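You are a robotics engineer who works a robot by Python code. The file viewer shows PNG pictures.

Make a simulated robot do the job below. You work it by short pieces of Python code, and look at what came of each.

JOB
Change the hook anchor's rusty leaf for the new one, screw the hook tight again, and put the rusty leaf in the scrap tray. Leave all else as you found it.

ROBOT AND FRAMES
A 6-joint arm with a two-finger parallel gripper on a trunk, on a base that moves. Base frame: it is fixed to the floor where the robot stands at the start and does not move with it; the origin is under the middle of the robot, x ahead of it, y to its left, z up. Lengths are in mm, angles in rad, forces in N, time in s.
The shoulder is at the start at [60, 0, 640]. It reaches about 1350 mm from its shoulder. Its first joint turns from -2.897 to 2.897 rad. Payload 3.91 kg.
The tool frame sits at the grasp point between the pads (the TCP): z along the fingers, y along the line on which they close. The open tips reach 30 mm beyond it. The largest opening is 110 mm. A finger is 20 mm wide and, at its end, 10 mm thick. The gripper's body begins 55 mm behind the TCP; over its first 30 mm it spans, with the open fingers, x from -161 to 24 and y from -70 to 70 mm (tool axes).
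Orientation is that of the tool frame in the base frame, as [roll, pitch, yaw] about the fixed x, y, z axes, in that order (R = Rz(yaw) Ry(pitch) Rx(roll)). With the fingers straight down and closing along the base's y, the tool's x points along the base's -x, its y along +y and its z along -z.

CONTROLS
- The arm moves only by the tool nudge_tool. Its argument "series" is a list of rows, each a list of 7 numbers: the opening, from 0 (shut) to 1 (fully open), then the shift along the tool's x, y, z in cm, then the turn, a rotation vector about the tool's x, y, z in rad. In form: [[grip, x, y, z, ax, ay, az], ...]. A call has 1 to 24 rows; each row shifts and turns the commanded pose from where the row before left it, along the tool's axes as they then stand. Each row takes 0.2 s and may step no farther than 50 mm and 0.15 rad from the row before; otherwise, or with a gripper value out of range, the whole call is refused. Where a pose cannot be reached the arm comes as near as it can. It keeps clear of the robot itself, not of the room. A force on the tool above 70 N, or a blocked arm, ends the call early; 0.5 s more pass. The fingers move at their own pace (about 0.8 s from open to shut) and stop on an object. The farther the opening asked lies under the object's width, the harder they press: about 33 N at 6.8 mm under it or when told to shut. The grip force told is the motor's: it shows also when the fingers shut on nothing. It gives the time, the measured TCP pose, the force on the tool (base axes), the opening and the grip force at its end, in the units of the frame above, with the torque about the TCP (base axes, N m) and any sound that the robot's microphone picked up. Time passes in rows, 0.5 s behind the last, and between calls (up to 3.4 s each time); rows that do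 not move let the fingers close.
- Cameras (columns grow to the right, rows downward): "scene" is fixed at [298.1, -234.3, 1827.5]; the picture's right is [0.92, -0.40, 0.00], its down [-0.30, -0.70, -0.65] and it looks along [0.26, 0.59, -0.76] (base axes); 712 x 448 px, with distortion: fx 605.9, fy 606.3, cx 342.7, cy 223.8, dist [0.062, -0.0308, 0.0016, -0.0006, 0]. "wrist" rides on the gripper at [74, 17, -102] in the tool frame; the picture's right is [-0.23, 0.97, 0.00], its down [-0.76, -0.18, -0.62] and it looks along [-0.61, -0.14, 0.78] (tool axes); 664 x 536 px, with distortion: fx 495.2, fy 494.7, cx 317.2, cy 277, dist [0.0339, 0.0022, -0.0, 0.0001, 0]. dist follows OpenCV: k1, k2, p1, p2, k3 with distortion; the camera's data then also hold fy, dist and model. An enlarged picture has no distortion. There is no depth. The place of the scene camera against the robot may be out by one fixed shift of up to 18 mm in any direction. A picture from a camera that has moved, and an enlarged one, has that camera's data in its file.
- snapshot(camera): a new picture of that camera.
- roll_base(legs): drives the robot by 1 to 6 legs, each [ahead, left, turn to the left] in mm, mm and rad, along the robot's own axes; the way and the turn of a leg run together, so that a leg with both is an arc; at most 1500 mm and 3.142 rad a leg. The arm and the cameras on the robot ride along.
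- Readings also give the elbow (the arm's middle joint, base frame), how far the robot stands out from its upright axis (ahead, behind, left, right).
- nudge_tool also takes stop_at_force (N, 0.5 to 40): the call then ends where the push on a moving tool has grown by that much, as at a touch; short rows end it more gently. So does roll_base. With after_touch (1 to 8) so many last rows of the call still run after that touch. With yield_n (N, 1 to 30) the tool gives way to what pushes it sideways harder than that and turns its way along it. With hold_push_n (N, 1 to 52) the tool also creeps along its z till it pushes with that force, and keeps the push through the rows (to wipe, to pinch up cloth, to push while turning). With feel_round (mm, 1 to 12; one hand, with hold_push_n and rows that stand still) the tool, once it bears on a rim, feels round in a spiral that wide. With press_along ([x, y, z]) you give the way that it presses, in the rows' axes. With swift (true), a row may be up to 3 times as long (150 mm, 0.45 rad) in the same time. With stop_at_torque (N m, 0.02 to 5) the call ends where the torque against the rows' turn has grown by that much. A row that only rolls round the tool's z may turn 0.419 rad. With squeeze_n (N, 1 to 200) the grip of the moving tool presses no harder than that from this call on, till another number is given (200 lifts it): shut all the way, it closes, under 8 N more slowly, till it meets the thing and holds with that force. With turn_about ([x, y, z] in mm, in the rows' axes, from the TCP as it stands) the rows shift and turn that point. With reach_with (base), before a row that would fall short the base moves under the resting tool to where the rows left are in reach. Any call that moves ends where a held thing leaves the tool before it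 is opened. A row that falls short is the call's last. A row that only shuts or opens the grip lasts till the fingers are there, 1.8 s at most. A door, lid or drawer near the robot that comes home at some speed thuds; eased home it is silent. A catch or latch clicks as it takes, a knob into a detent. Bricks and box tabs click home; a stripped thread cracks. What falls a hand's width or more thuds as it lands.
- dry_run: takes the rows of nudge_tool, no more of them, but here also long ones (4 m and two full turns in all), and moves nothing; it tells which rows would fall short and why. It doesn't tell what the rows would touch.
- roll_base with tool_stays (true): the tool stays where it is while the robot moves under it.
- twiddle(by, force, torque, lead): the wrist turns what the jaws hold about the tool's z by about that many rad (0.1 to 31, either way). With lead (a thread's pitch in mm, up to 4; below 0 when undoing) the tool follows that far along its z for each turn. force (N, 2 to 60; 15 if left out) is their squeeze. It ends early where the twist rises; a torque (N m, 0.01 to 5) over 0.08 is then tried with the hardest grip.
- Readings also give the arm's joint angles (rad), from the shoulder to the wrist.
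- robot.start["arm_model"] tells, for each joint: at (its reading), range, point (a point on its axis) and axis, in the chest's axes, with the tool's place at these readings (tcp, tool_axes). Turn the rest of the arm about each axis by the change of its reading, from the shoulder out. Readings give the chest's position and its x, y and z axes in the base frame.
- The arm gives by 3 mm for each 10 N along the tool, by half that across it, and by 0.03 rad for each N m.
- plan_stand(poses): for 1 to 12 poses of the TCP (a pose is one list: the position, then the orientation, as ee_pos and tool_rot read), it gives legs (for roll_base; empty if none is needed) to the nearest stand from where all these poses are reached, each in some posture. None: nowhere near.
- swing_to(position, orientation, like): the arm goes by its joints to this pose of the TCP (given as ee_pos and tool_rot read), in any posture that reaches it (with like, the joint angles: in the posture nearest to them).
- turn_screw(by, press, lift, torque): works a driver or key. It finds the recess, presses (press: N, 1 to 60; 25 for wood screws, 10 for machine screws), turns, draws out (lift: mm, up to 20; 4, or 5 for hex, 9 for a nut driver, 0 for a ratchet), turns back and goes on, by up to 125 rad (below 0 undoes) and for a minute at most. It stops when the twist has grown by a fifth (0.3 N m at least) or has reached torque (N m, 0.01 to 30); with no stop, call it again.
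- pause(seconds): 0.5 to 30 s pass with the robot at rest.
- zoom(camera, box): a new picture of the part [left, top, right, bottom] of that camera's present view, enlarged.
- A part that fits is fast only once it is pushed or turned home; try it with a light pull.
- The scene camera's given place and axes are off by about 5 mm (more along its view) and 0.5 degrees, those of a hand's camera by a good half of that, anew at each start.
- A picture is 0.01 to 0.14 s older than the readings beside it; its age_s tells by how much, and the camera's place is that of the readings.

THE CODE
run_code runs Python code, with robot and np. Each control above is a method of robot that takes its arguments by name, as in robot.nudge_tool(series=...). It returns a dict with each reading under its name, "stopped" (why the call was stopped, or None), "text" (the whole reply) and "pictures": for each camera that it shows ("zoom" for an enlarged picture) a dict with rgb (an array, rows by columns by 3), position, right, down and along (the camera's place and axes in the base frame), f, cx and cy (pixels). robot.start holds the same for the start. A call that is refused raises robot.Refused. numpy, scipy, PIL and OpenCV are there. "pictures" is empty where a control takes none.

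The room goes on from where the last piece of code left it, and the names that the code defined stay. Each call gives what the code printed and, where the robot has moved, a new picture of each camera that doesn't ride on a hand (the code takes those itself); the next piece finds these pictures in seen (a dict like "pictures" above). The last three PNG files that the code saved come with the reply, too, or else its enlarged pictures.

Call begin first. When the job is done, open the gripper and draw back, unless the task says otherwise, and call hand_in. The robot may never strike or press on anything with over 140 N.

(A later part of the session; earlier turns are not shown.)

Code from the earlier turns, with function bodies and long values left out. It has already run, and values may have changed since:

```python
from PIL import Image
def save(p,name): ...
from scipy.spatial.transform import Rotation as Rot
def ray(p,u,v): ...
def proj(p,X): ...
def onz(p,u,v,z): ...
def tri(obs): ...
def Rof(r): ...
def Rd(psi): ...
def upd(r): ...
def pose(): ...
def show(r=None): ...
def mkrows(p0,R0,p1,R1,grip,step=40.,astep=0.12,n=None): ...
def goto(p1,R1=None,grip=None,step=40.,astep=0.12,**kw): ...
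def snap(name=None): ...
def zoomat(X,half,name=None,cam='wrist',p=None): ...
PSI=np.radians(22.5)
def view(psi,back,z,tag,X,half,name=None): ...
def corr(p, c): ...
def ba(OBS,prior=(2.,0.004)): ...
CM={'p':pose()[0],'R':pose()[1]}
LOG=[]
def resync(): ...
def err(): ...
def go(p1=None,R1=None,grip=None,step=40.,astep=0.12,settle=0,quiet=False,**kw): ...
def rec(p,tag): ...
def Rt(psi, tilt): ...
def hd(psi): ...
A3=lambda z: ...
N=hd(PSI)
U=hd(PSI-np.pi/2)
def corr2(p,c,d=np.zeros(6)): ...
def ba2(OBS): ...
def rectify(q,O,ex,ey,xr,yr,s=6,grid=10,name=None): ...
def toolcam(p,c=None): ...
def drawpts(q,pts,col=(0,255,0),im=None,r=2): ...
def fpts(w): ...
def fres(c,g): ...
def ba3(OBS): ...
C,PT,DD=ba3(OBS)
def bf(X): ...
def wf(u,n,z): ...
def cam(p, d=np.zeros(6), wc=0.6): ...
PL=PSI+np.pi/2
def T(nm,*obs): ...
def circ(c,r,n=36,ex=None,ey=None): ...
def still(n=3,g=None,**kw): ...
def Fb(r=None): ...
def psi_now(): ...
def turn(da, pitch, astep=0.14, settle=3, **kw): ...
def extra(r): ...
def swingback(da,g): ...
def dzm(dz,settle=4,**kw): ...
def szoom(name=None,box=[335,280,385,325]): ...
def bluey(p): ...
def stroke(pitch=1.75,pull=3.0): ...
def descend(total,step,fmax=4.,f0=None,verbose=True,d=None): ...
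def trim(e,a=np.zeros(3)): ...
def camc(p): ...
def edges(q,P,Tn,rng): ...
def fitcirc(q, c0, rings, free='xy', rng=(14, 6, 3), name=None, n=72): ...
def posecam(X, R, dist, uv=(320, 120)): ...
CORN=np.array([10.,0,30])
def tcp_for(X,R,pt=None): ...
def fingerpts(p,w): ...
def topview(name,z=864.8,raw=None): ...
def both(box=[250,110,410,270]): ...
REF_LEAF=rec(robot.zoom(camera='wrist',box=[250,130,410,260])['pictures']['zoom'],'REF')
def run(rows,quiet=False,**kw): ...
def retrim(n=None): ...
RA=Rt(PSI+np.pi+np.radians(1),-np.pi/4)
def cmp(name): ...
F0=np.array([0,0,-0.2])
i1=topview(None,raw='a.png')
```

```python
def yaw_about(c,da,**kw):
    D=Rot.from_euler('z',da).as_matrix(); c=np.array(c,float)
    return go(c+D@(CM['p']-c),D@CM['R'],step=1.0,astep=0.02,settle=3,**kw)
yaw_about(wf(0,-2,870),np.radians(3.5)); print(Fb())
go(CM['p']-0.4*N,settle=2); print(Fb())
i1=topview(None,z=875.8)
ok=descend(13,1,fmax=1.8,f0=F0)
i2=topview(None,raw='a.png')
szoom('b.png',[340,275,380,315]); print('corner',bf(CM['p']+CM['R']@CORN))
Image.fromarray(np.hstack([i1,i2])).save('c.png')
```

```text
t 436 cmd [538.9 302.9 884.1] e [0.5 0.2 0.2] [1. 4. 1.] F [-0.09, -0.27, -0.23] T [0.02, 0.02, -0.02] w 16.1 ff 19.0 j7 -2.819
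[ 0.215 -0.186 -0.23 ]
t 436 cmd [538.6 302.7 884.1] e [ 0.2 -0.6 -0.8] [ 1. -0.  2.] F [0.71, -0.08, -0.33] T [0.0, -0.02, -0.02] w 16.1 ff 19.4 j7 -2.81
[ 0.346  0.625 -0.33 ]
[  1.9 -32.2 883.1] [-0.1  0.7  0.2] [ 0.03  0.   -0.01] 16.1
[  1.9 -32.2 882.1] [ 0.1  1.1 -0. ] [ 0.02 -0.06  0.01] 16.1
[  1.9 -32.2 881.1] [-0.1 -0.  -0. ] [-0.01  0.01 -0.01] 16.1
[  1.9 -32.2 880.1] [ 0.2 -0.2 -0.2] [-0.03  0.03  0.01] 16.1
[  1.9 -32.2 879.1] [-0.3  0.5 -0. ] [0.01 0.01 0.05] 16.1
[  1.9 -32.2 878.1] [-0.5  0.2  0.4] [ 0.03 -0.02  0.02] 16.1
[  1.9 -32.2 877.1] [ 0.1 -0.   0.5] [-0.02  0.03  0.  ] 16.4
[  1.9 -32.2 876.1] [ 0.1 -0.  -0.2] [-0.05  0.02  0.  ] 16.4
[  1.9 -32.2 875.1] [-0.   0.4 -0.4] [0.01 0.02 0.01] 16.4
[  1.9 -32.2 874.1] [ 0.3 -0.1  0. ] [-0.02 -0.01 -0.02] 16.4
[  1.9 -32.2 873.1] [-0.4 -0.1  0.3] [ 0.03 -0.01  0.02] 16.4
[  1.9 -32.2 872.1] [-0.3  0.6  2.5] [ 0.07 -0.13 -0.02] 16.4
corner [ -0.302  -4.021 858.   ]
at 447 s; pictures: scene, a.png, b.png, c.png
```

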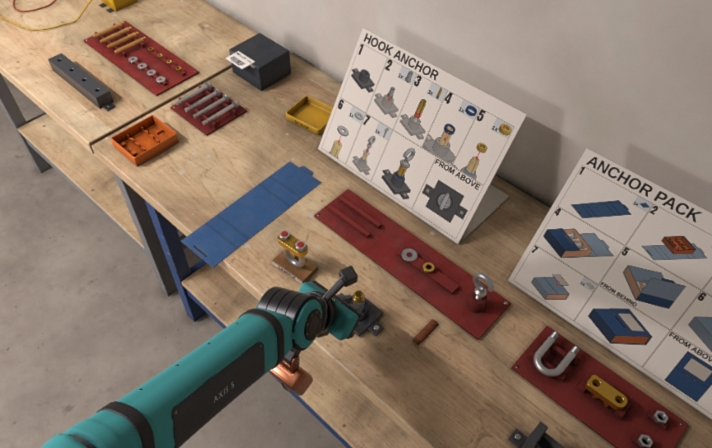

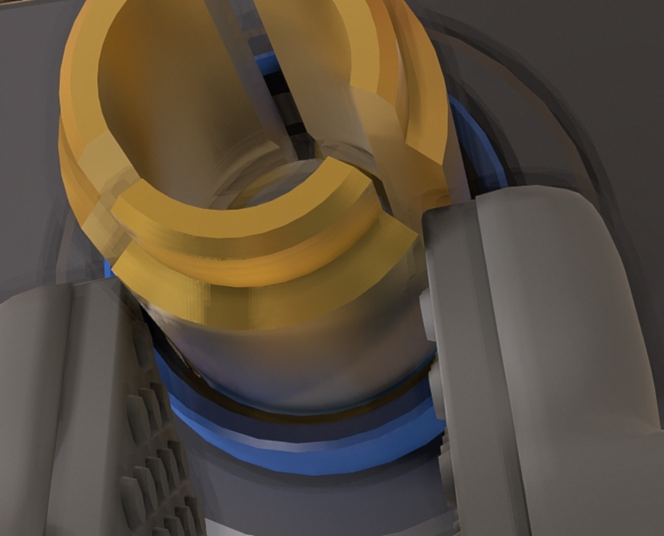

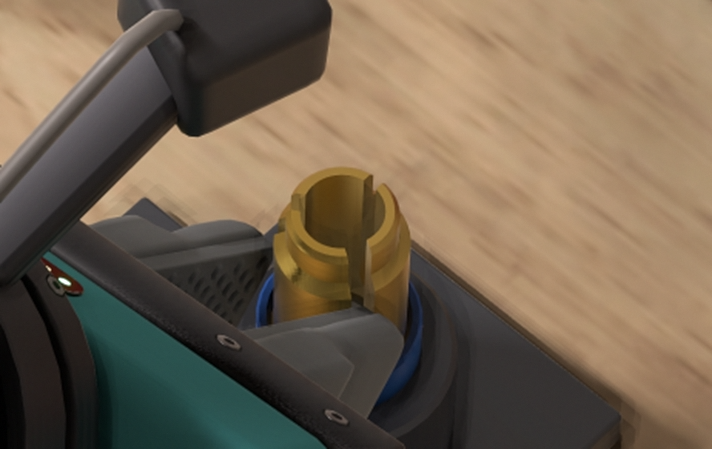

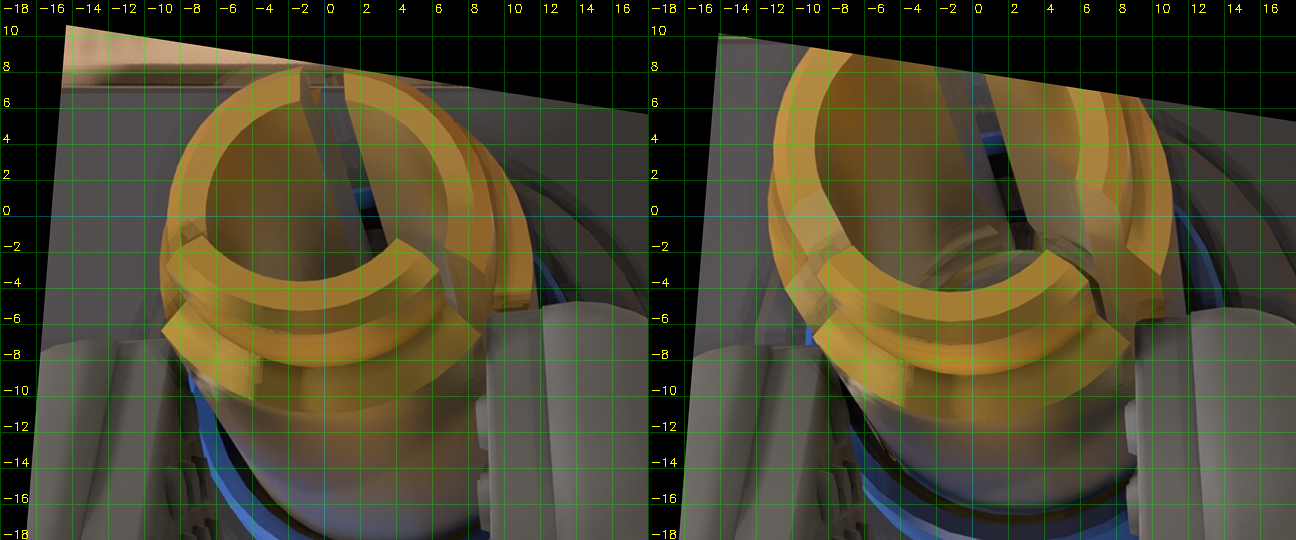

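```python
dzm(0.5,settle=1)
still(3,24/110)
go(CM['p']-20*N+[0,0,6],step=4,quiet=True)
LOG.clear()
go(CM['p']-15*N+[0,0,70],step=20,quiet=True)
go(wf(0,-50,975),Rd(PSI+np.radians(175)),quiet=True)
go(wf(-10,-20,975),Rd(PL),grip=60/110,quiet=True)
R=Rt(PL,-0.37); p=posecam(A3(873),R,185)+12*N
go(p+[0,0,20],R,quiet=True); go(p,R,settle=3)
retrim()
W=rec(snap(),'W23'); Zt3=rec(zoomat(A3(860),62,'a.png',p=W),'Zt3'); print(bf(camc(Zt3)['position']))
rectify(camc(Zt3),A3(873.7),U,N,(-18,18),(-18,18),s=20,grid=2,name='c.png')
szoom('b.png',[340,280,380,315]);
```

```text
t 449 cmd [538.6 302.7 872.6] e [0.2 0.2 0.2] [ 1.  3. -1.] F [0.4, 0.26, 0.26] T [0.0, -0.01, -0.01] w 24.1 ff 0.0 j7 -2.796
t 459 cmd [565.9 355.6 940.7] e [0.5 0.3 0.5] [ 3.  3. -2.] F [0.08, 0.13, -0.69] T [-0.03, -0.02, 0.0] w 60.3 ff 0.1 j7 -1.169
retrim 5 5 [ 0.38 -0.28  0.95] [ 1.6  2.1 -0.8]
[  -1.467   -0.05  1058.456]
at 459 s; pictures: scene, a.png, c.png, b.png
```

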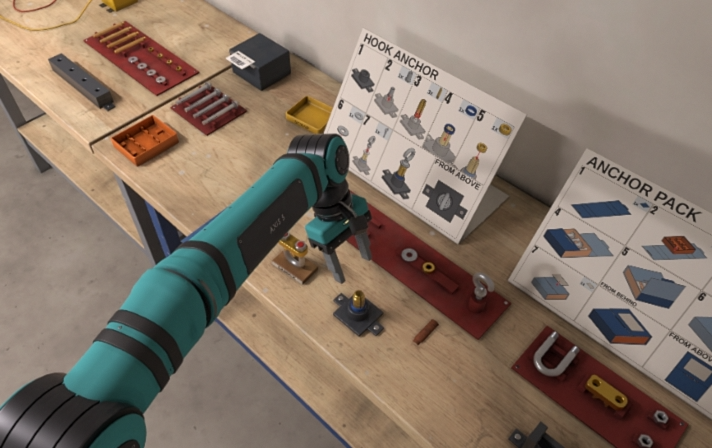

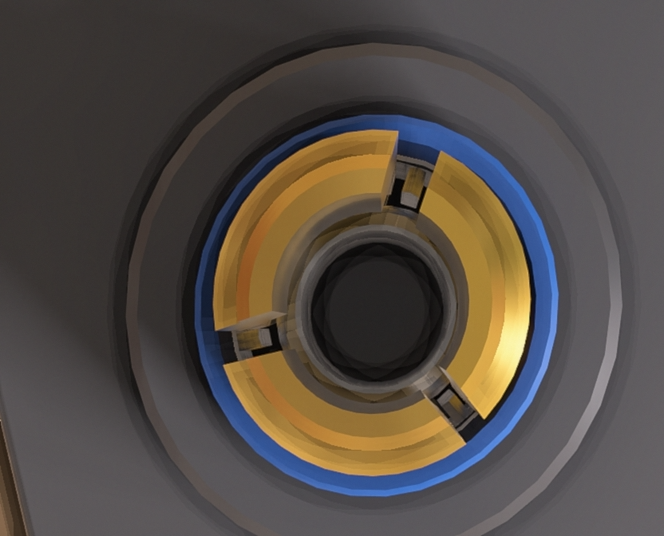

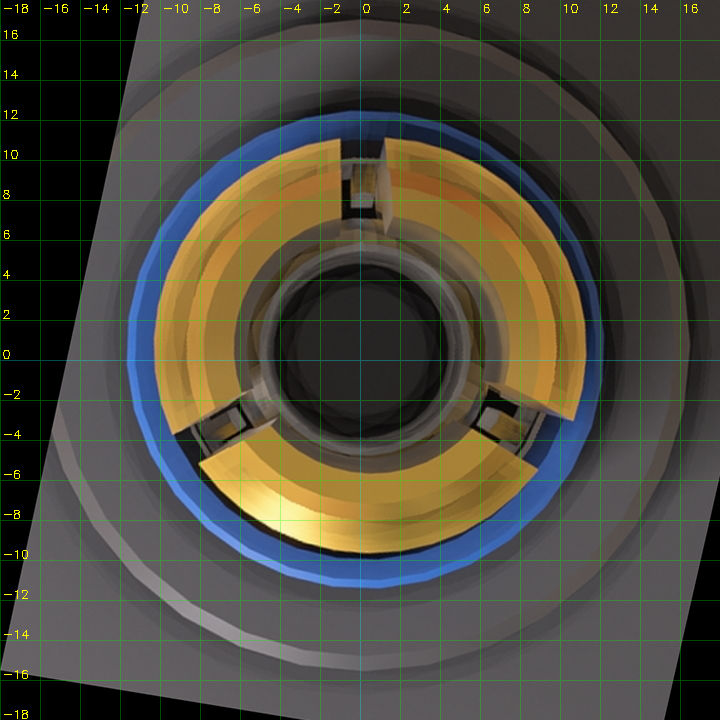

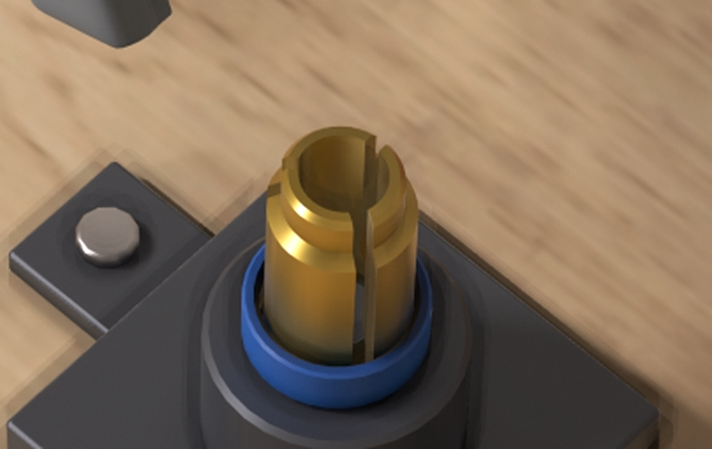

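```python
go(wf(0,40,960),Rd(PL),grip=34/110,quiet=True)
go(wf(35,170.4,930),Rd(PL),settle=1)
go(wf(35,170.4,862),Rd(PL),step=15,settle=3)
Zc=rec(robot.zoom(camera='wrist',box=[220,60,440,238])['pictures']['zoom'],'Zc'); q=camc(Zc)
cc=fitcirc(q,wf(35,170.4,822.7),[(0,6.5,0,360)],'xy',rng=(20,6,3),name='a.png')
```

```text
t 463 cmd [738.4 349.7 930. ] e [-0.3  1.4  0.8] [-1.  5. -3.] F [0.7, -0.1, 0.4] T [-0.01, 0.03, 0.01] w 34.3 ff 0.0 j7 -1.484
t 464 cmd [738.4 349.7 862. ] e [-0.4  1.3  1.4] [-0.  3. -3.] F [0.43, 0.17, 0.05] T [0.0, -0.01, 0.0] w 34.3 ff 0.0 j7 -1.485
fit [ 36.8  170.65 822.7 ] n 71 / 72 med px 0.32
at 465 s; pictures: scene, a.png
```

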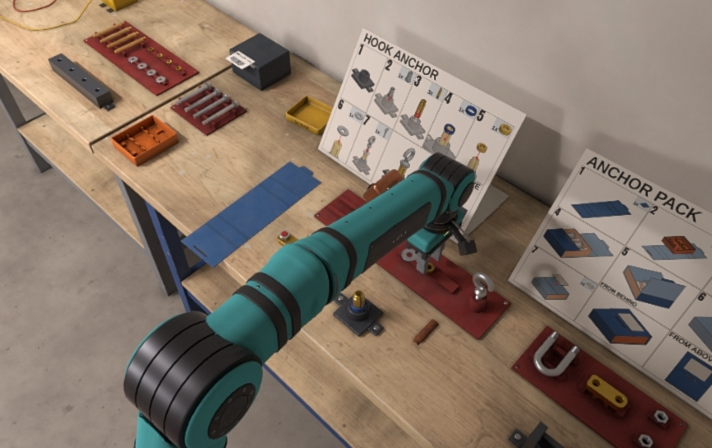

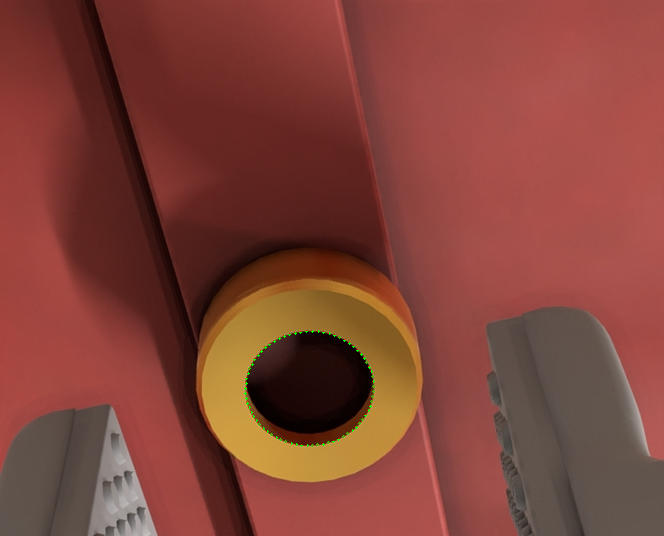

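```python
go(wf(36.2,170.65,843.2),Rd(PL),grip=30/110,step=6,settle=2)
still(2,0.0,squeeze_n=200); r=still(3)
r=dzm(10,step=3); print(Fb(),r['gripper_width'])
Zc=rec(robot.zoom(camera='wrist',box=[240,130,410,268])['pictures']['zoom'],'Zc'); q=camc(Zc)
cc=fitcirc(q,CM['p']-[0,0,21],[(0,6.5,0,360),(-0.8,11.5,120,240)],'xyz',rng=(20,6,3),name='a.png')
print('cap top in tool',CM['R'].T@(cc-CM['p']))
CAP_T=CM['R'].T@(cc-CM['p'])
```

```text
t 466 cmd [739.1 348.7 843.2] e [-0.   0.3 -0.4] [-3.  4. -3.] F [-0.24, -0.15, -0.21] T [0.01, 0.01, -0.02] w 30.3 ff 0.0 j7 -1.485
t 467 cmd [739.1 348.7 843.2] e [-0.1  0.3 -0.2] [-5.  5. -1.] F [-1.89, -0.35, -0.05] T [0.01, 0.03, 0.02] w 21.9 ff 32.7 j7 -1.487
t 468 cmd [739.1 348.7 843.2] e [-0.3  0.2 -0.3] [-1. -1.  1.] F [-2.32, 0.11, -0.02] T [0.04, 0.13, 0.1] w 21.9 ff 32.4 j7 -1.487
[-0.108  0.261 -0.4  ] 21.7
fit [ 38.05 170.51 833.36] n 96 / 96 med px 0.32
cap top in tool [ 1.853  0.143 19.837]
at 469 s; pictures: scene, a.png
```

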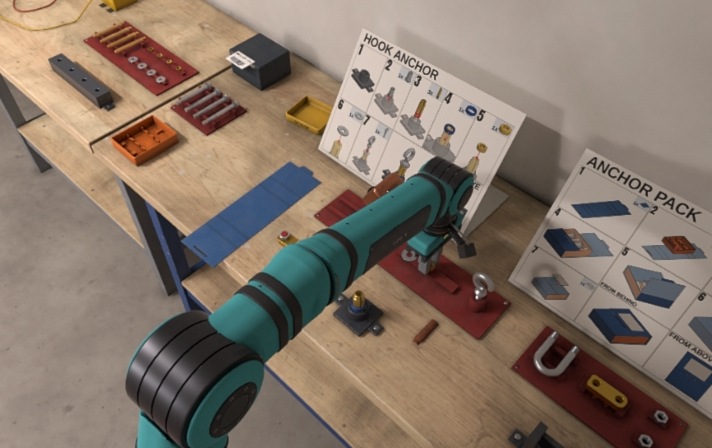

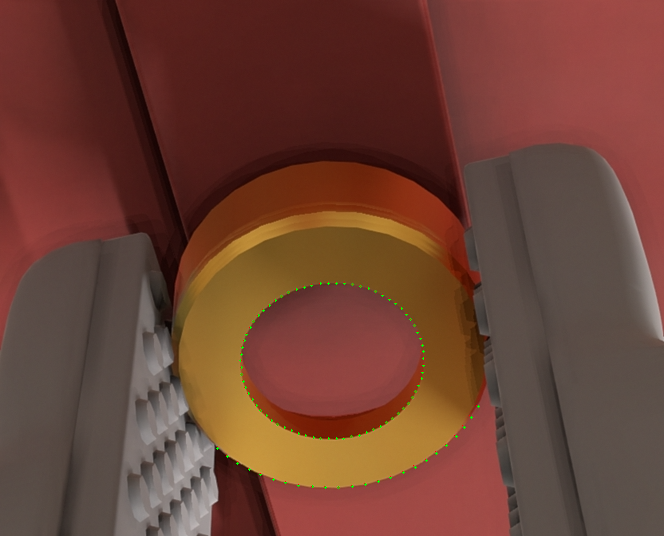

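```python
CAP_T=np.array([1.55,0.14,20.3]); RL=Rd(PL)
LOG.clear()
go(CM['p']+[0,0,90],step=15,quiet=True)
go(tcp_for(wf(0,0,930),RL,CAP_T),RL,step=20,settle=1)
go(tcp_for(wf(0,0,915),RL,CAP_T),RL,step=6,settle=3)
Zc=rec(robot.zoom(camera='wrist',box=[230,60,420,213])['pictures']['zoom'],'Zc'); q=camc(Zc)
cl=fitcirc(q,A3(873.7),[(0,6.9,-20,80),(0,6.9,100,200),(0,6.9,220,320)],'xy',rng=(10,5,3),name='a.png')
Image.fromarray(drawpts(q,np.r_[circ(A3(832),19),circ(A3(842),13.6),[PT[k] for k in PT]],r=1)).save('b.png')
rectify(q,A3(873.7),U,N,(-14,14),(-14,14),s=22,grid=2,name='c.png');
```

```text
t 473 cmd [567.1 318.3 950.3] e [-0.4  2.6 -1. ] [-1. -1.  1.] F [0.2, 0.0, -0.1] T [-0.03, 0.02, 0.04] w 21.7 ff 33.4 j7 -1.4
t 475 cmd [567.1 318.3 935.3] e [0.7 1.1 0.8] [-1. -1.  1.] F [-0.17, 0.3, -0.46] T [0.02, 0.01, -0.02] w 21.7 ff 32.9 j7 -1.4
fit [  1.08   0.31 873.7 ] n 30 / 60 med px 0.34
at 475 s; pictures: scene, a.png, b.png, c.png
```

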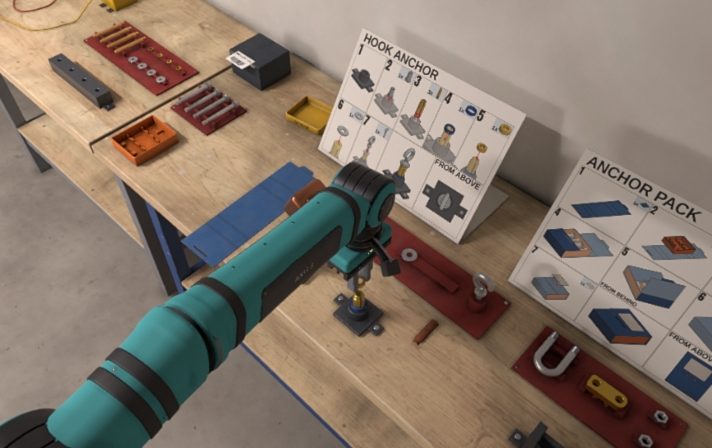

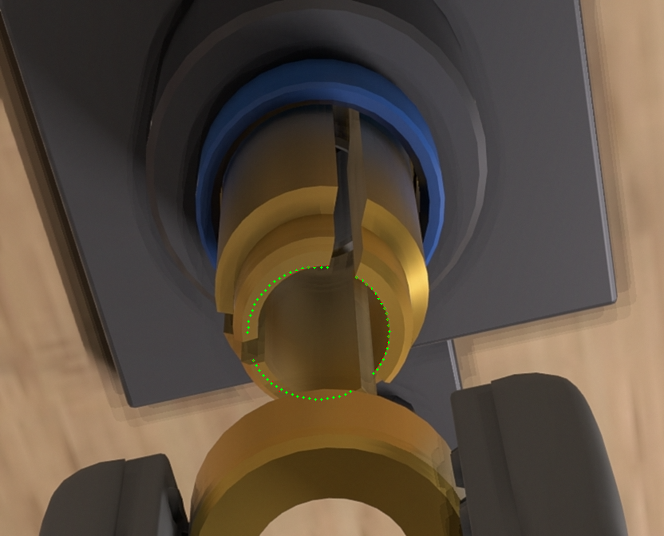

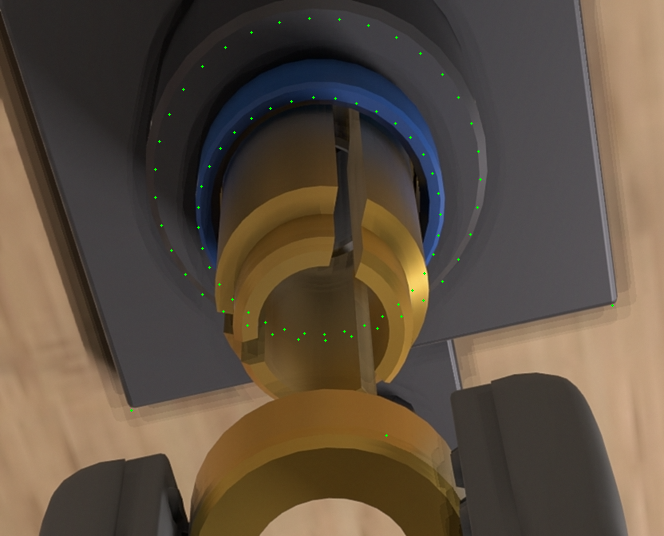

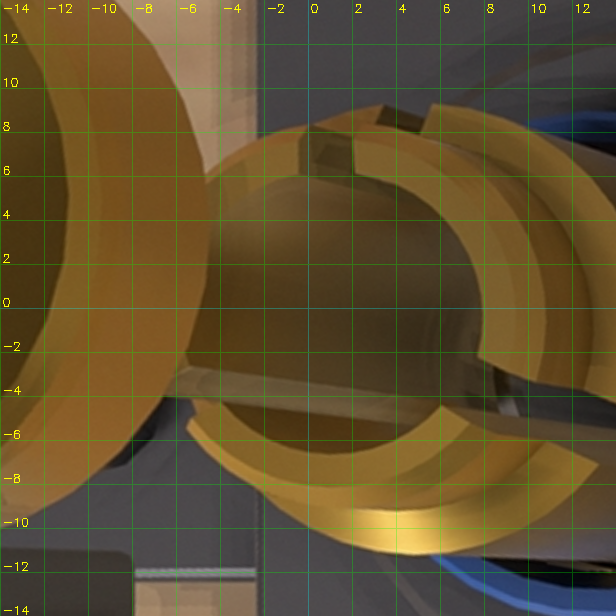

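```python
go(tcp_for(wf(0.9,-0.1,886),RL,CAP_T),RL,step=5,settle=3)
ims=[];ims2=[]; both([250,100,400,260])
ok=descend(12,1,fmax=2.5,f0=np.array([0,0,-0.2]))
print('cap top',bf(CM['p']+CM['R']@CAP_T))
both([250,100,400,260])
Image.fromarray(np.hstack(ims).astype('uint8')).save('a.png');Image.fromarray(np.hstack(ims2).astype('uint8')).save('b.png')
```

```text
t 477 cmd [567.4 317.5 906.3] e [-0.5  0.8 -0.6] [-1. -1.  1.] F [0.2, 0.07, -0.31] T [0.04, 0.01, 0.0] w 21.7 ff 33.1 j7 -1.4
[ -0.6   0.  905.3] [ 0.  -0.1 -0.1] [ 0.01  0.03 -0.02] 21.7
[ -0.6   0.  904.3] [ 0.1  0.2 -0.1] [ 0.01 -0.04 -0.04] 21.7
[ -0.6   0.  903.3] [-0.2 -0.   0.2] [ 0.02 -0.03  0.03] 21.7
[ -0.6   0.  902.3] [ 0.3 -0.   0.1] [ 0.   -0.02 -0.01] 21.7
[ -0.6   0.  901.3] [ 0.2 -0.  -0.3] [ 0.   -0.01  0.01] 21.7
[ -0.6   0.  900.3] [-0.1 -0.1  0.1] [ 0.   -0.02  0.03] 21.7
[ -0.6   0.  899.3] [0.3 0.1 0.1] [0.   0.02 0.  ] 21.7
[ -0.6   0.  898.3] [-0.3 -0.1 -0.2] [ 0.02 -0.02  0.  ] 21.7
[ -0.6   0.  897.3] [ 0.  -0.1  0.2] [-0.01 -0.01  0.01] 21.7
[ -0.6   0.  896.3] [0.1 0.1 2. ] [-0.02  0.04  0.01] 21.7
[ -0.6   0.  895.3] [ 0.1 -0.7  4. ] [ 0.01  0.06 -0.02] 21.7
cap top [  0.9  -0.1 875. ]
at 487 s; pictures: scene, a.png, b.png
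```

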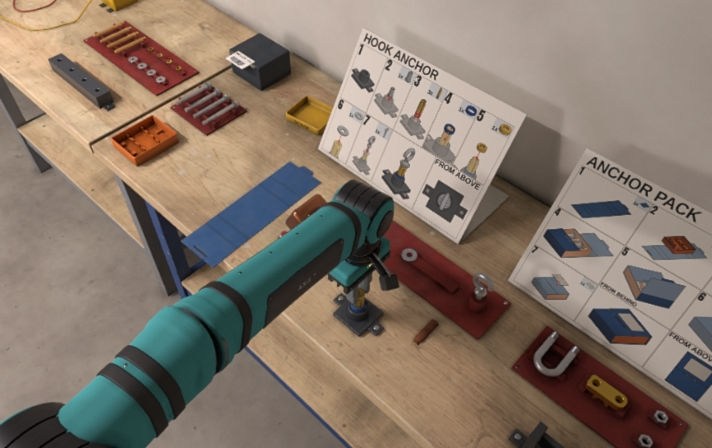

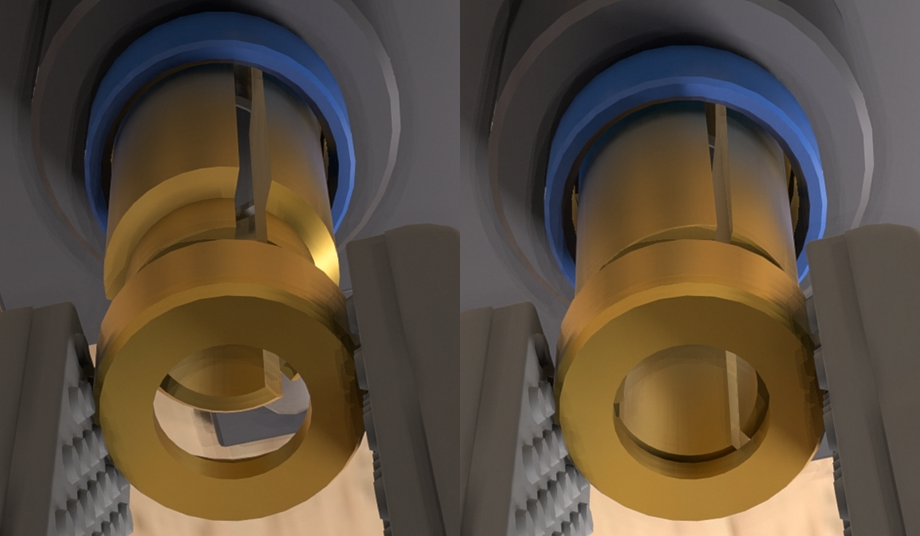

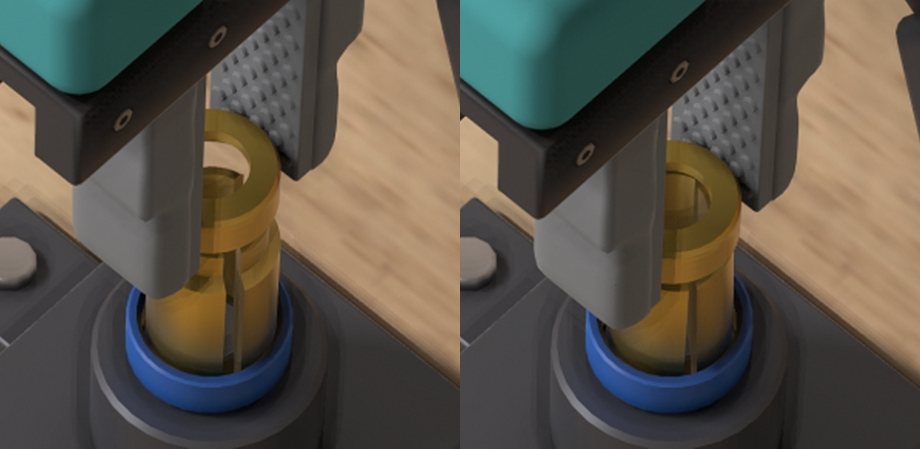

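```python
ims=[];ims2=[]
dzm(5,step=1); both([250,100,400,260])
dzm(-2.6,step=0.7); print(Fb(),bf(CM['p'])); both([250,100,400,260])
still(3,34/110); both([250,100,400,260])
Image.fromarray(np.hstack(ims).astype('uint8')).save('a.png');Image.fromarray(np.hstack(ims2).astype('uint8')).save('b.png')
```

```text
[-0.025 -0.033 -0.23 ] [ -0.65   0.04 897.7 ]
t 491 cmd [567.4 317.5 897.7] e [-0.1  1.3  0.4] [-2.  1.  1.] F [0.02, 0.1, -0.11] T [0.0, -0.01, 0.01] w 33.9 ff 0.0 j7 -1.4
at 491 s; pictures: scene, a.png, b.png
```

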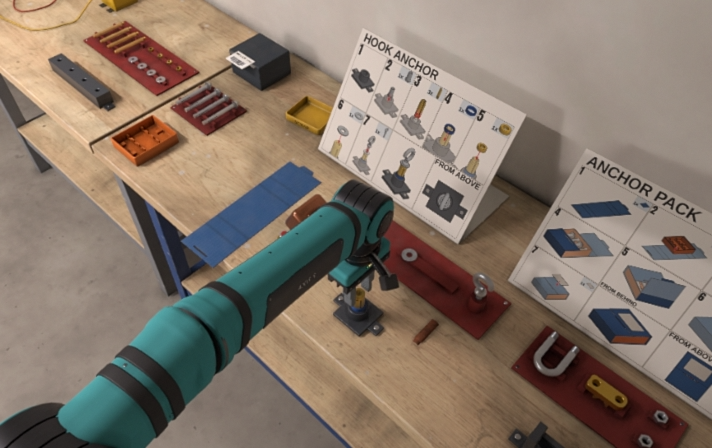

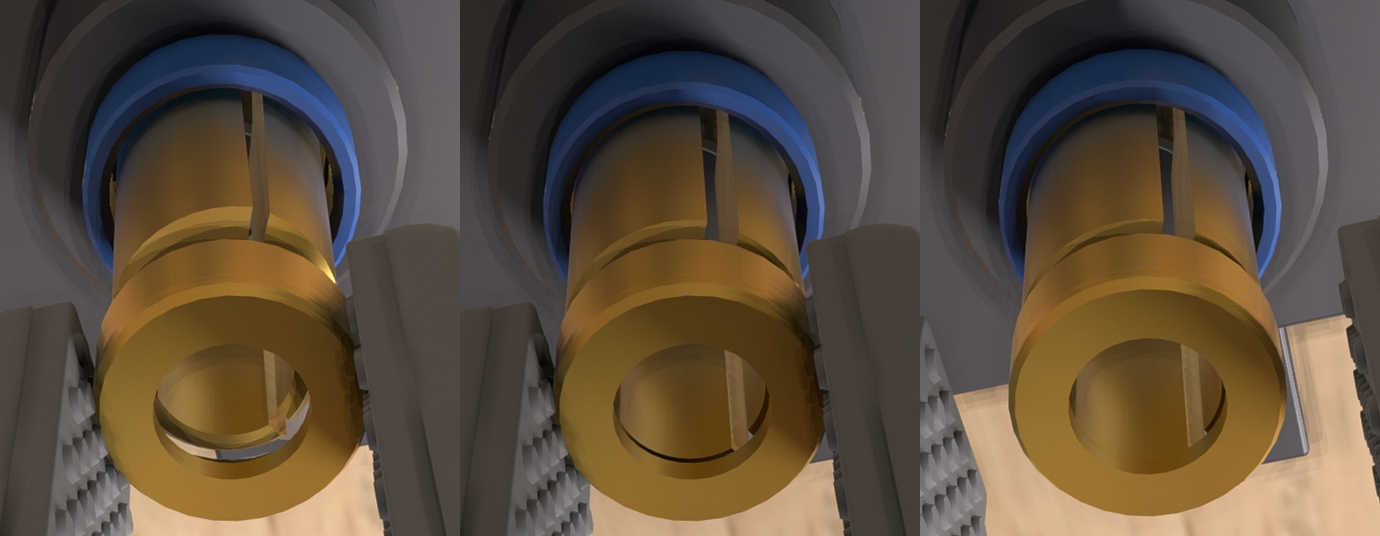

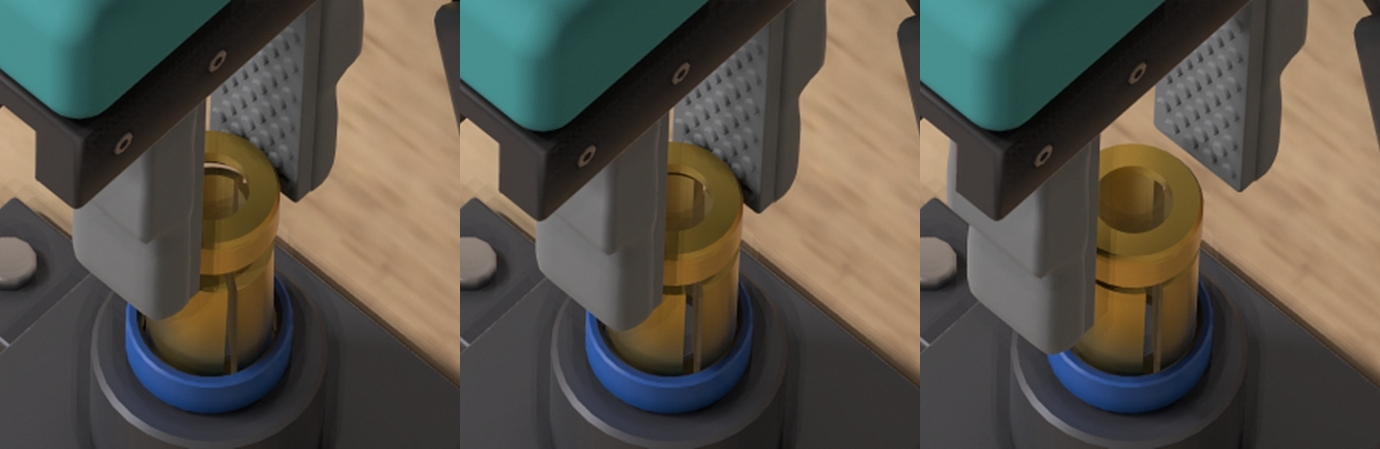

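```python
LOG.clear()
go(CM['p']+[0,0,45],step=10,quiet=True)
R=Rt(PL,-0.37); p=posecam(A3(873),R,185)+12*N+2*U
go(p+[0,0,10],R,grip=44/110,quiet=True); go(p,R,settle=3)
W=rec(snap(),'W24'); Zt4=rec(zoomat(A3(860),62,None,p=W),'Zt4'); print(bf(camc(Zt4)['position']))
rectify(camc(Zt4),A3(876),U,N,(-18,18),(-18,18),s=20,grid=2,name='c.png')
go(wf(-15,60,950),RL,quiet=True)
go(wf(-15,170.4,930),RL,settle=1)
go(wf(-15,170.4,858),RL,step=15,settle=3)
retrim()
Zc=rec(robot.zoom(camera='wrist',box=[210,60,450,254])['pictures']['zoom'],'Zc'); q=camc(Zc)
cw=fitcirc(q,wf(-15,170.4,816.3),[(0,16,80,280),(0,6.5,0,360)],'xyz',rng=(20,6,3),name='a.png')
cw=fitcirc(q,wf(-15,170.4,816.3),[(0,16,80,280),(0,6.5,0,360)],'xy',rng=(20,6,3))
```

```text
t 495 cmd [566.7 353.8 940.7] e [-0.2  3.   0.3] [-1. -0.  1.] F [0.02, 0.15, 0.18] T [0.0, -0.02, 0.01] w 44.0 ff 0.1 j7 -1.169
[  -0.117   -0.404 1057.572]
t 498 cmd [719.3 395.9 930. ] e [-1.3  1.3  0.4] [-1. -2.  2.] F [-0.5, 0.7, -0.5] T [-0.02, -0.02, 0.02] w 44.0 ff 0.1 j7 -1.419
t 499 cmd [719.3 395.9 858. ] e [-1.   1.3  0.9] [-2. -5.  2.] F [0.17, -0.03, -0.08] T [0.02, 0.01, 0.01] w 44.0 ff 0.0 j7 -1.419
retrim 6 5 [-0.26  1.82  0.34] [-1.9 -1.5  1.4]
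fit [-14.46 170.81 817.12] n 112 / 112 med px 0.49
fit [-14.91 170.87 816.3 ] n 112 / 112 med px 0.66
at 499 s; pictures: scene, c.png, a.png
```

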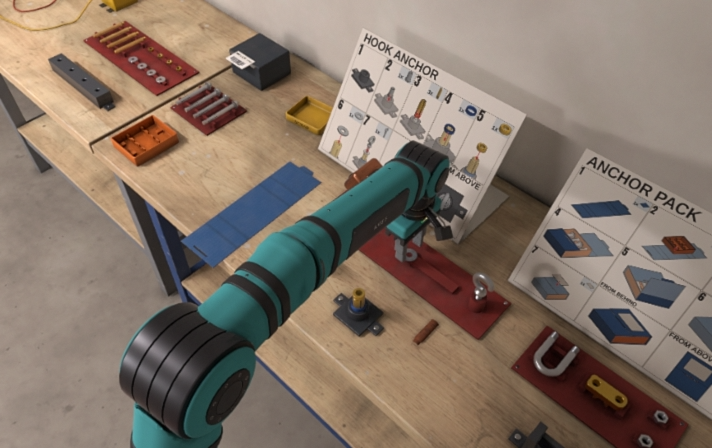

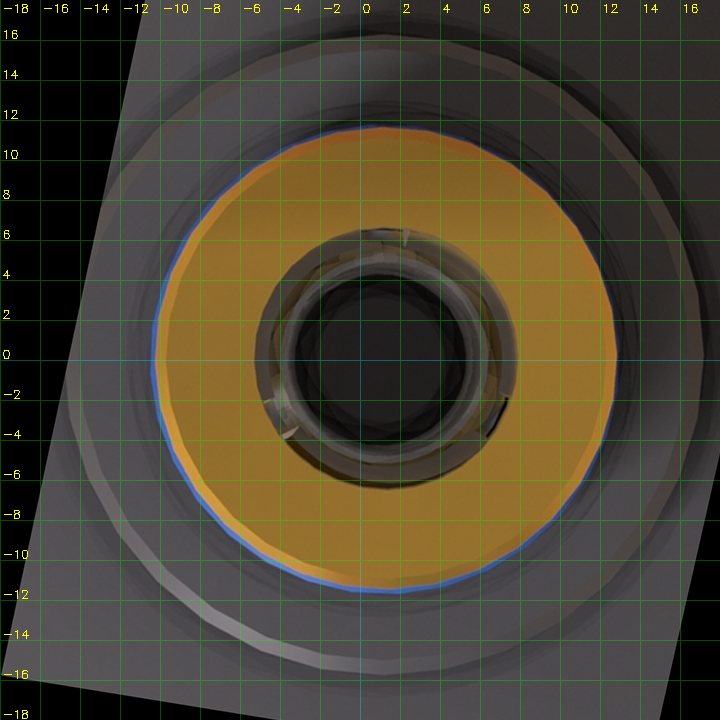

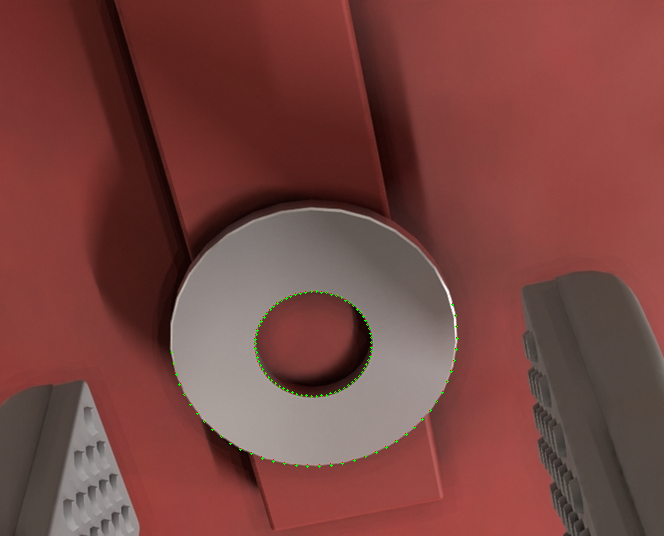

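```python
go(wf(-14.8,170.85,840.3),RL,grip=40/110,step=6,settle=2)
still(2,0.0,squeeze_n=20); r=still(3)
r=dzm(10,step=3); print(Fb(),r['gripper_width'])
Zc=rec(robot.zoom(camera='wrist',box=[230,130,420,283])['pictures']['zoom'],'Zc'); q=camc(Zc)
cw=fitcirc(q,CM['p']-[0,0,24],[(0,16,120,240),(0,6.5,0,360)],'xy',rng=(20,6,3),name='a.png')
WA_T=CM['R'].T@(cw-CM['p']); print(WA_T)
if not r['stopped']:
    LOG.clear()
    go(CM['p']+[0,0,90],step=15,quiet=True)
    go(tcp_for(wf(0,0,925),RL,WA_T),RL,step=20,settle=1)
    go(tcp_for(wf(0,0,918),RL,WA_T),RL,step=6,settle=3)
    Zc=rec(robot.zoom(camera='wrist',box=[230,60,420,213])['pictures']['zoom'],'Zc'); q=camc(Zc)
    cc=fitcirc(q,A3(876),[(0,6.5,-100,100)],'xy',rng=(14,5,3),name='b.png')
```

```text
t 501 cmd [719.8 395.9 840.3] e [-0.3  1.  -1.5] [-3. -3.  2.] F [-0.28, 0.11, 0.22] T [0.0, 0.0, 0.01] w 39.9 ff 0.1 j7 -1.421
t 502 cmd [719.8 395.9 840.3] e [-0.1  1.3 -1.4] [-4. -1.  1.] F [0.37, -0.21, 0.63] T [-0.02, 0.02, 0.01] w 30.5 ff 18.8 j7 -1.421
t 502 cmd [719.8 395.9 840.3] e [-0.2  1.3 -1.4] [-4. -1.  1.] F [0.26, -0.19, 1.05] T [0.01, 0.04, 0.01] w 30.5 ff 18.5 j7 -1.421
[-0.209 -0.087 -0.2  ] 30.5
fit [-14.81 170.89 826.3 ] n 96 / 96 med px 0.95
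[-0.007 -0.041 24.   ]
t 508 cmd [567.6 316.8 949. ] e [ 0.6  0.3 -0.8] [-4. -1.  1.] F [1.0, -0.5, -0.5] T [0.0, 0.0, 0.01] w 30.5 ff 18.7 j7 -1.405
t 510 cmd [567.6 316.8 942. ] e [ 0.3 -0.7 -0.8] [-4. -1.  1.] F [0.12, 0.03, 0.07] T [0.0, -0.02, 0.04] w 30.5 ff 18.0 j7 -1.405
fit [ -1.83   0.47 876.  ] n 40 / 40 med px 0.24
at 510 s; pictures: scene, a.png, b.png
```

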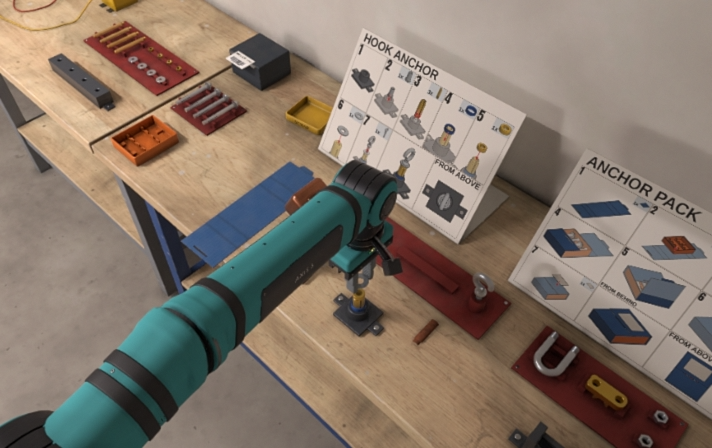

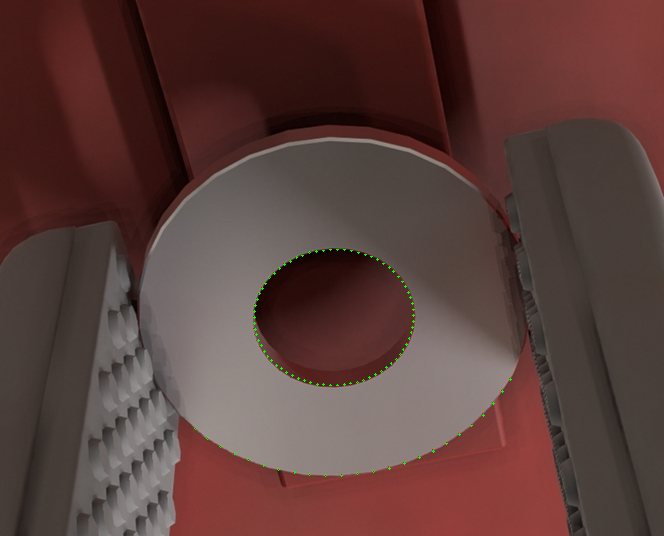

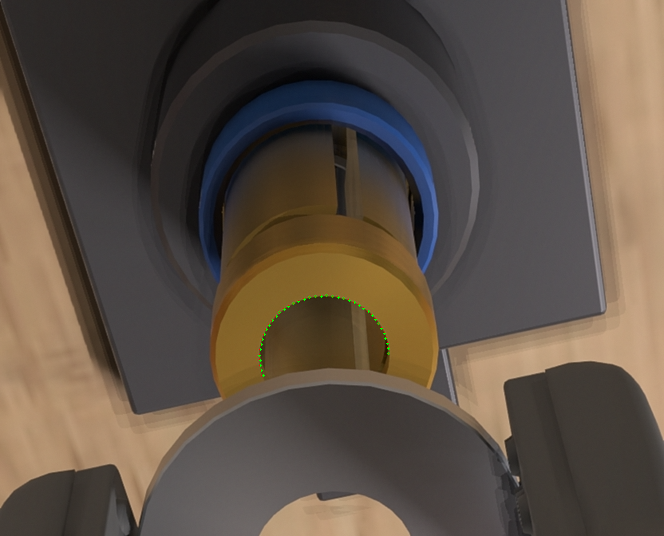

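```python
go(tcp_for(wf(-1.4,0.45,886),RL,WA_T),RL,step=8,settle=1)
go(tcp_for(wf(-1.4,0.45,881),RL,WA_T),RL,step=2,settle=3)
Zc=rec(robot.zoom(camera='wrist',box=[270,160,380,249])['pictures']['zoom'],'Zc'); save(Zc,'a.png')
Zc=rec(robot.zoom(camera='wrist',box=[200,60,450,262])['pictures']['zoom'],'Zc'); q=camc(Zc)
Image.fromarray(drawpts(q,np.r_[circ(A3(832),19),circ(A3(842),13.6),[PT[k] for k in PT]],r=1)).save('b.png')
```

```text
t 511 cmd [567.4 318.3 910. ] e [ 0.4 -0.6  0.2] [-4. -1.  1.] F [0.2, -0.8, 0.0] T [-0.01, 0.03, -0.04] w 30.5 ff 18.7 j7 -1.401
t 513 cmd [567.4 318.3 905. ] e [-0.6 -1.   0.2] [-3. -3.  1.] F [0.14, -0.28, -0.41] T [-0.04, -0.01, 0.0] w 30.5 ff 18.7 j7 -1.401
at 513 s; pictures: scene, a.png, b.png
```

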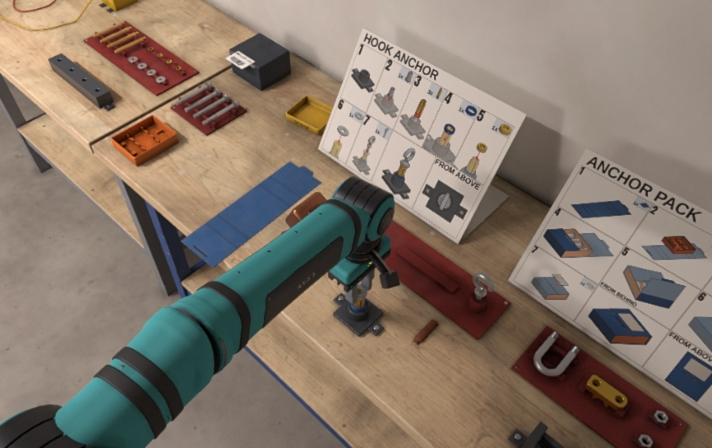

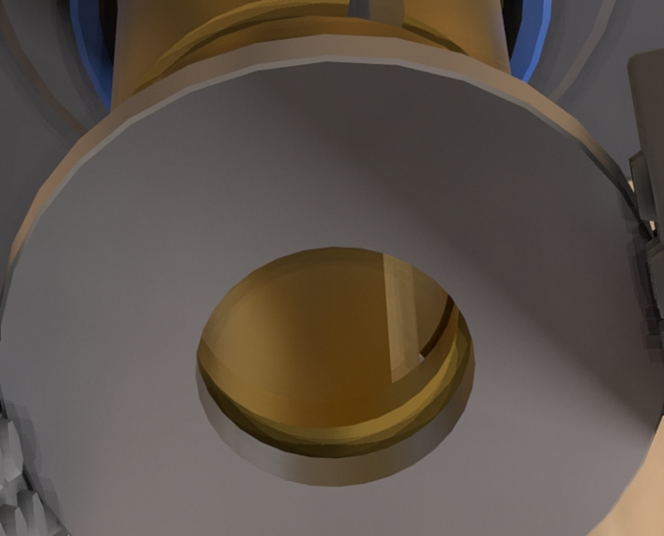

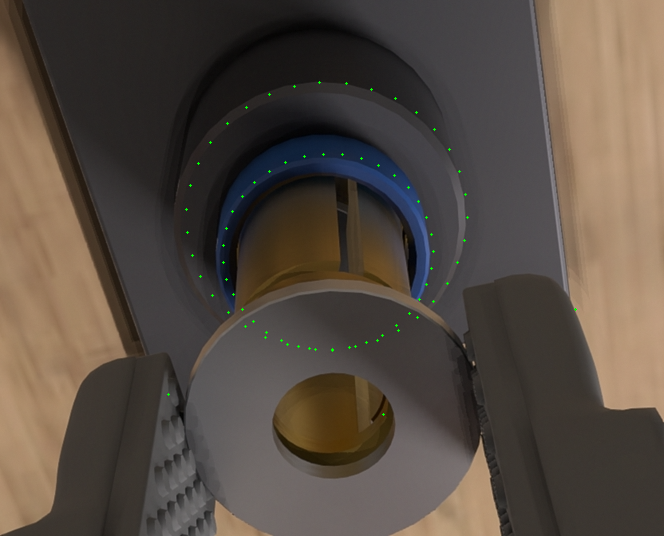

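```python
Zc=rec(robot.zoom(camera='wrist',box=[270,160,380,249])['pictures']['zoom'],'Zc'); q=camc(Zc)
i1=rectify(q,A3(876),U,N,(-14,10),(-10,10),s=26,grid=1)
i2=rectify(q,A3(881),U,N,(-14,10),(-10,10),s=26,grid=1)
Image.fromarray(np.hstack([i1,i2])).save('a.png')
```

```text
at 513 s; pictures: a.png
```

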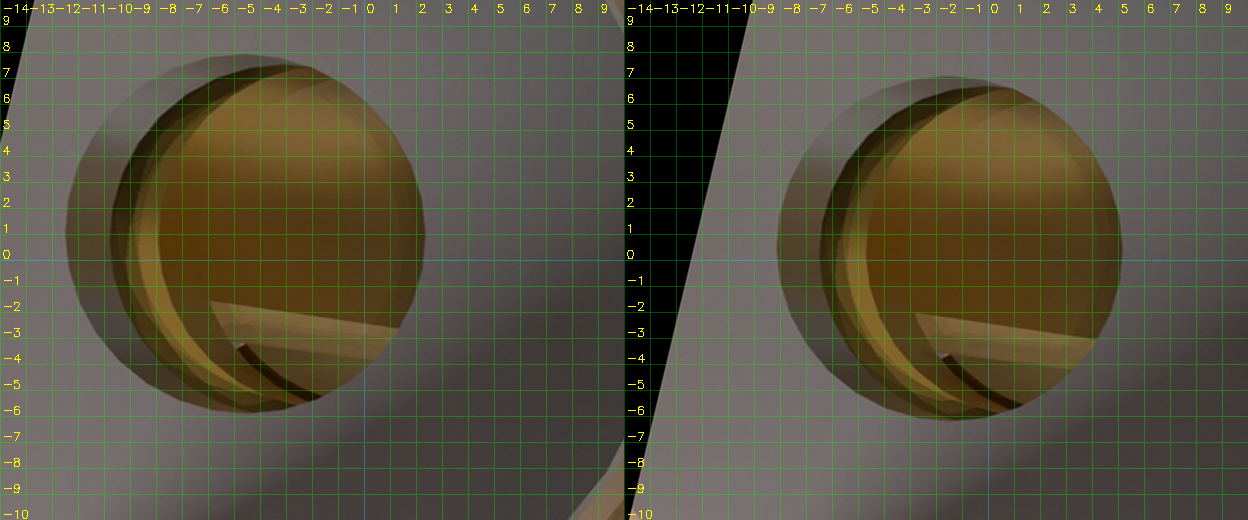

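```python
go(tcp_for(wf(-1.4,1.05,880.3),RL,WA_T),RL,step=1,settle=3)
descend(1.5,0.5,fmax=0.7,f0=np.array([0,0,-0.15]))
za=robot.zoom(camera='wrist',box=[270,160,380,249])['pictures']['zoom']
still(3,42/110)
zb=robot.zoom(camera='wrist',box=[270,160,380,249])['pictures']['zoom']
Image.fromarray(np.hstack([za['rgb'],zb['rgb']]).astype('uint8')).save('a.png')
LOG.clear()
go(CM['p']+[0,0,40],step=10,quiet=True)
R=Rt(PL,-0.37); p=posecam(A3(873),R,185)+13*N+1*U
go(p+[0,0,10],R,grip=44/110,quiet=True); go(p,R,settle=3)
W=rec(snap(),'W25'); Zt5=rec(zoomat(A3(860),62,None,p=W),'Zt5'); print(bf(camc(Zt5)['position']))
rectify(camc(Zt5),A3(878.6),U,N,(-18,18),(-18,18),s=20,grid=2,name='c.png');
```

```text
t 514 cmd [568.  318.5 904.3] e [-0.1 -0.2  0.2] [-3. -3.  1.] F [0.27, 0.1, -0.3] T [0.01, 0.03, 0.01] w 30.5 ff 18.9 j7 -1.401
[ -1.4   1.  903.8] [-0.5  0.1  0.2] [ 0.03 -0.02  0.01] 30.5
[ -1.4   1.  903.3] [ 0.1 -0.3  0.1] [ 0.02 -0.01 -0.01] 30.5
[ -1.4   1.  902.8] [ 0.1 -0.   0. ] [0.01 0.   0.01] 30.5
t 517 cmd [568.  318.5 902.8] e [-0.7 -1.1  0.8] [4. 0. 1.] F [-0.01, 0.03, 0.09] T [0.0, 0.0, 0.01] w 42.3 ff 0.0 j7 -1.405
t 521 cmd [567.2 355.1 940.7] e [-0.7 -0.3 -0.4] [4. 2. 1.] F [0.02, -0.02, -0.19] T [-0.03, -0.01, -0.02] w 44.1 ff 0.0 j7 -1.175
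[  -1.117    0.596 1057.572]
at 521 s; pictures: scene, a.png, c.png
```

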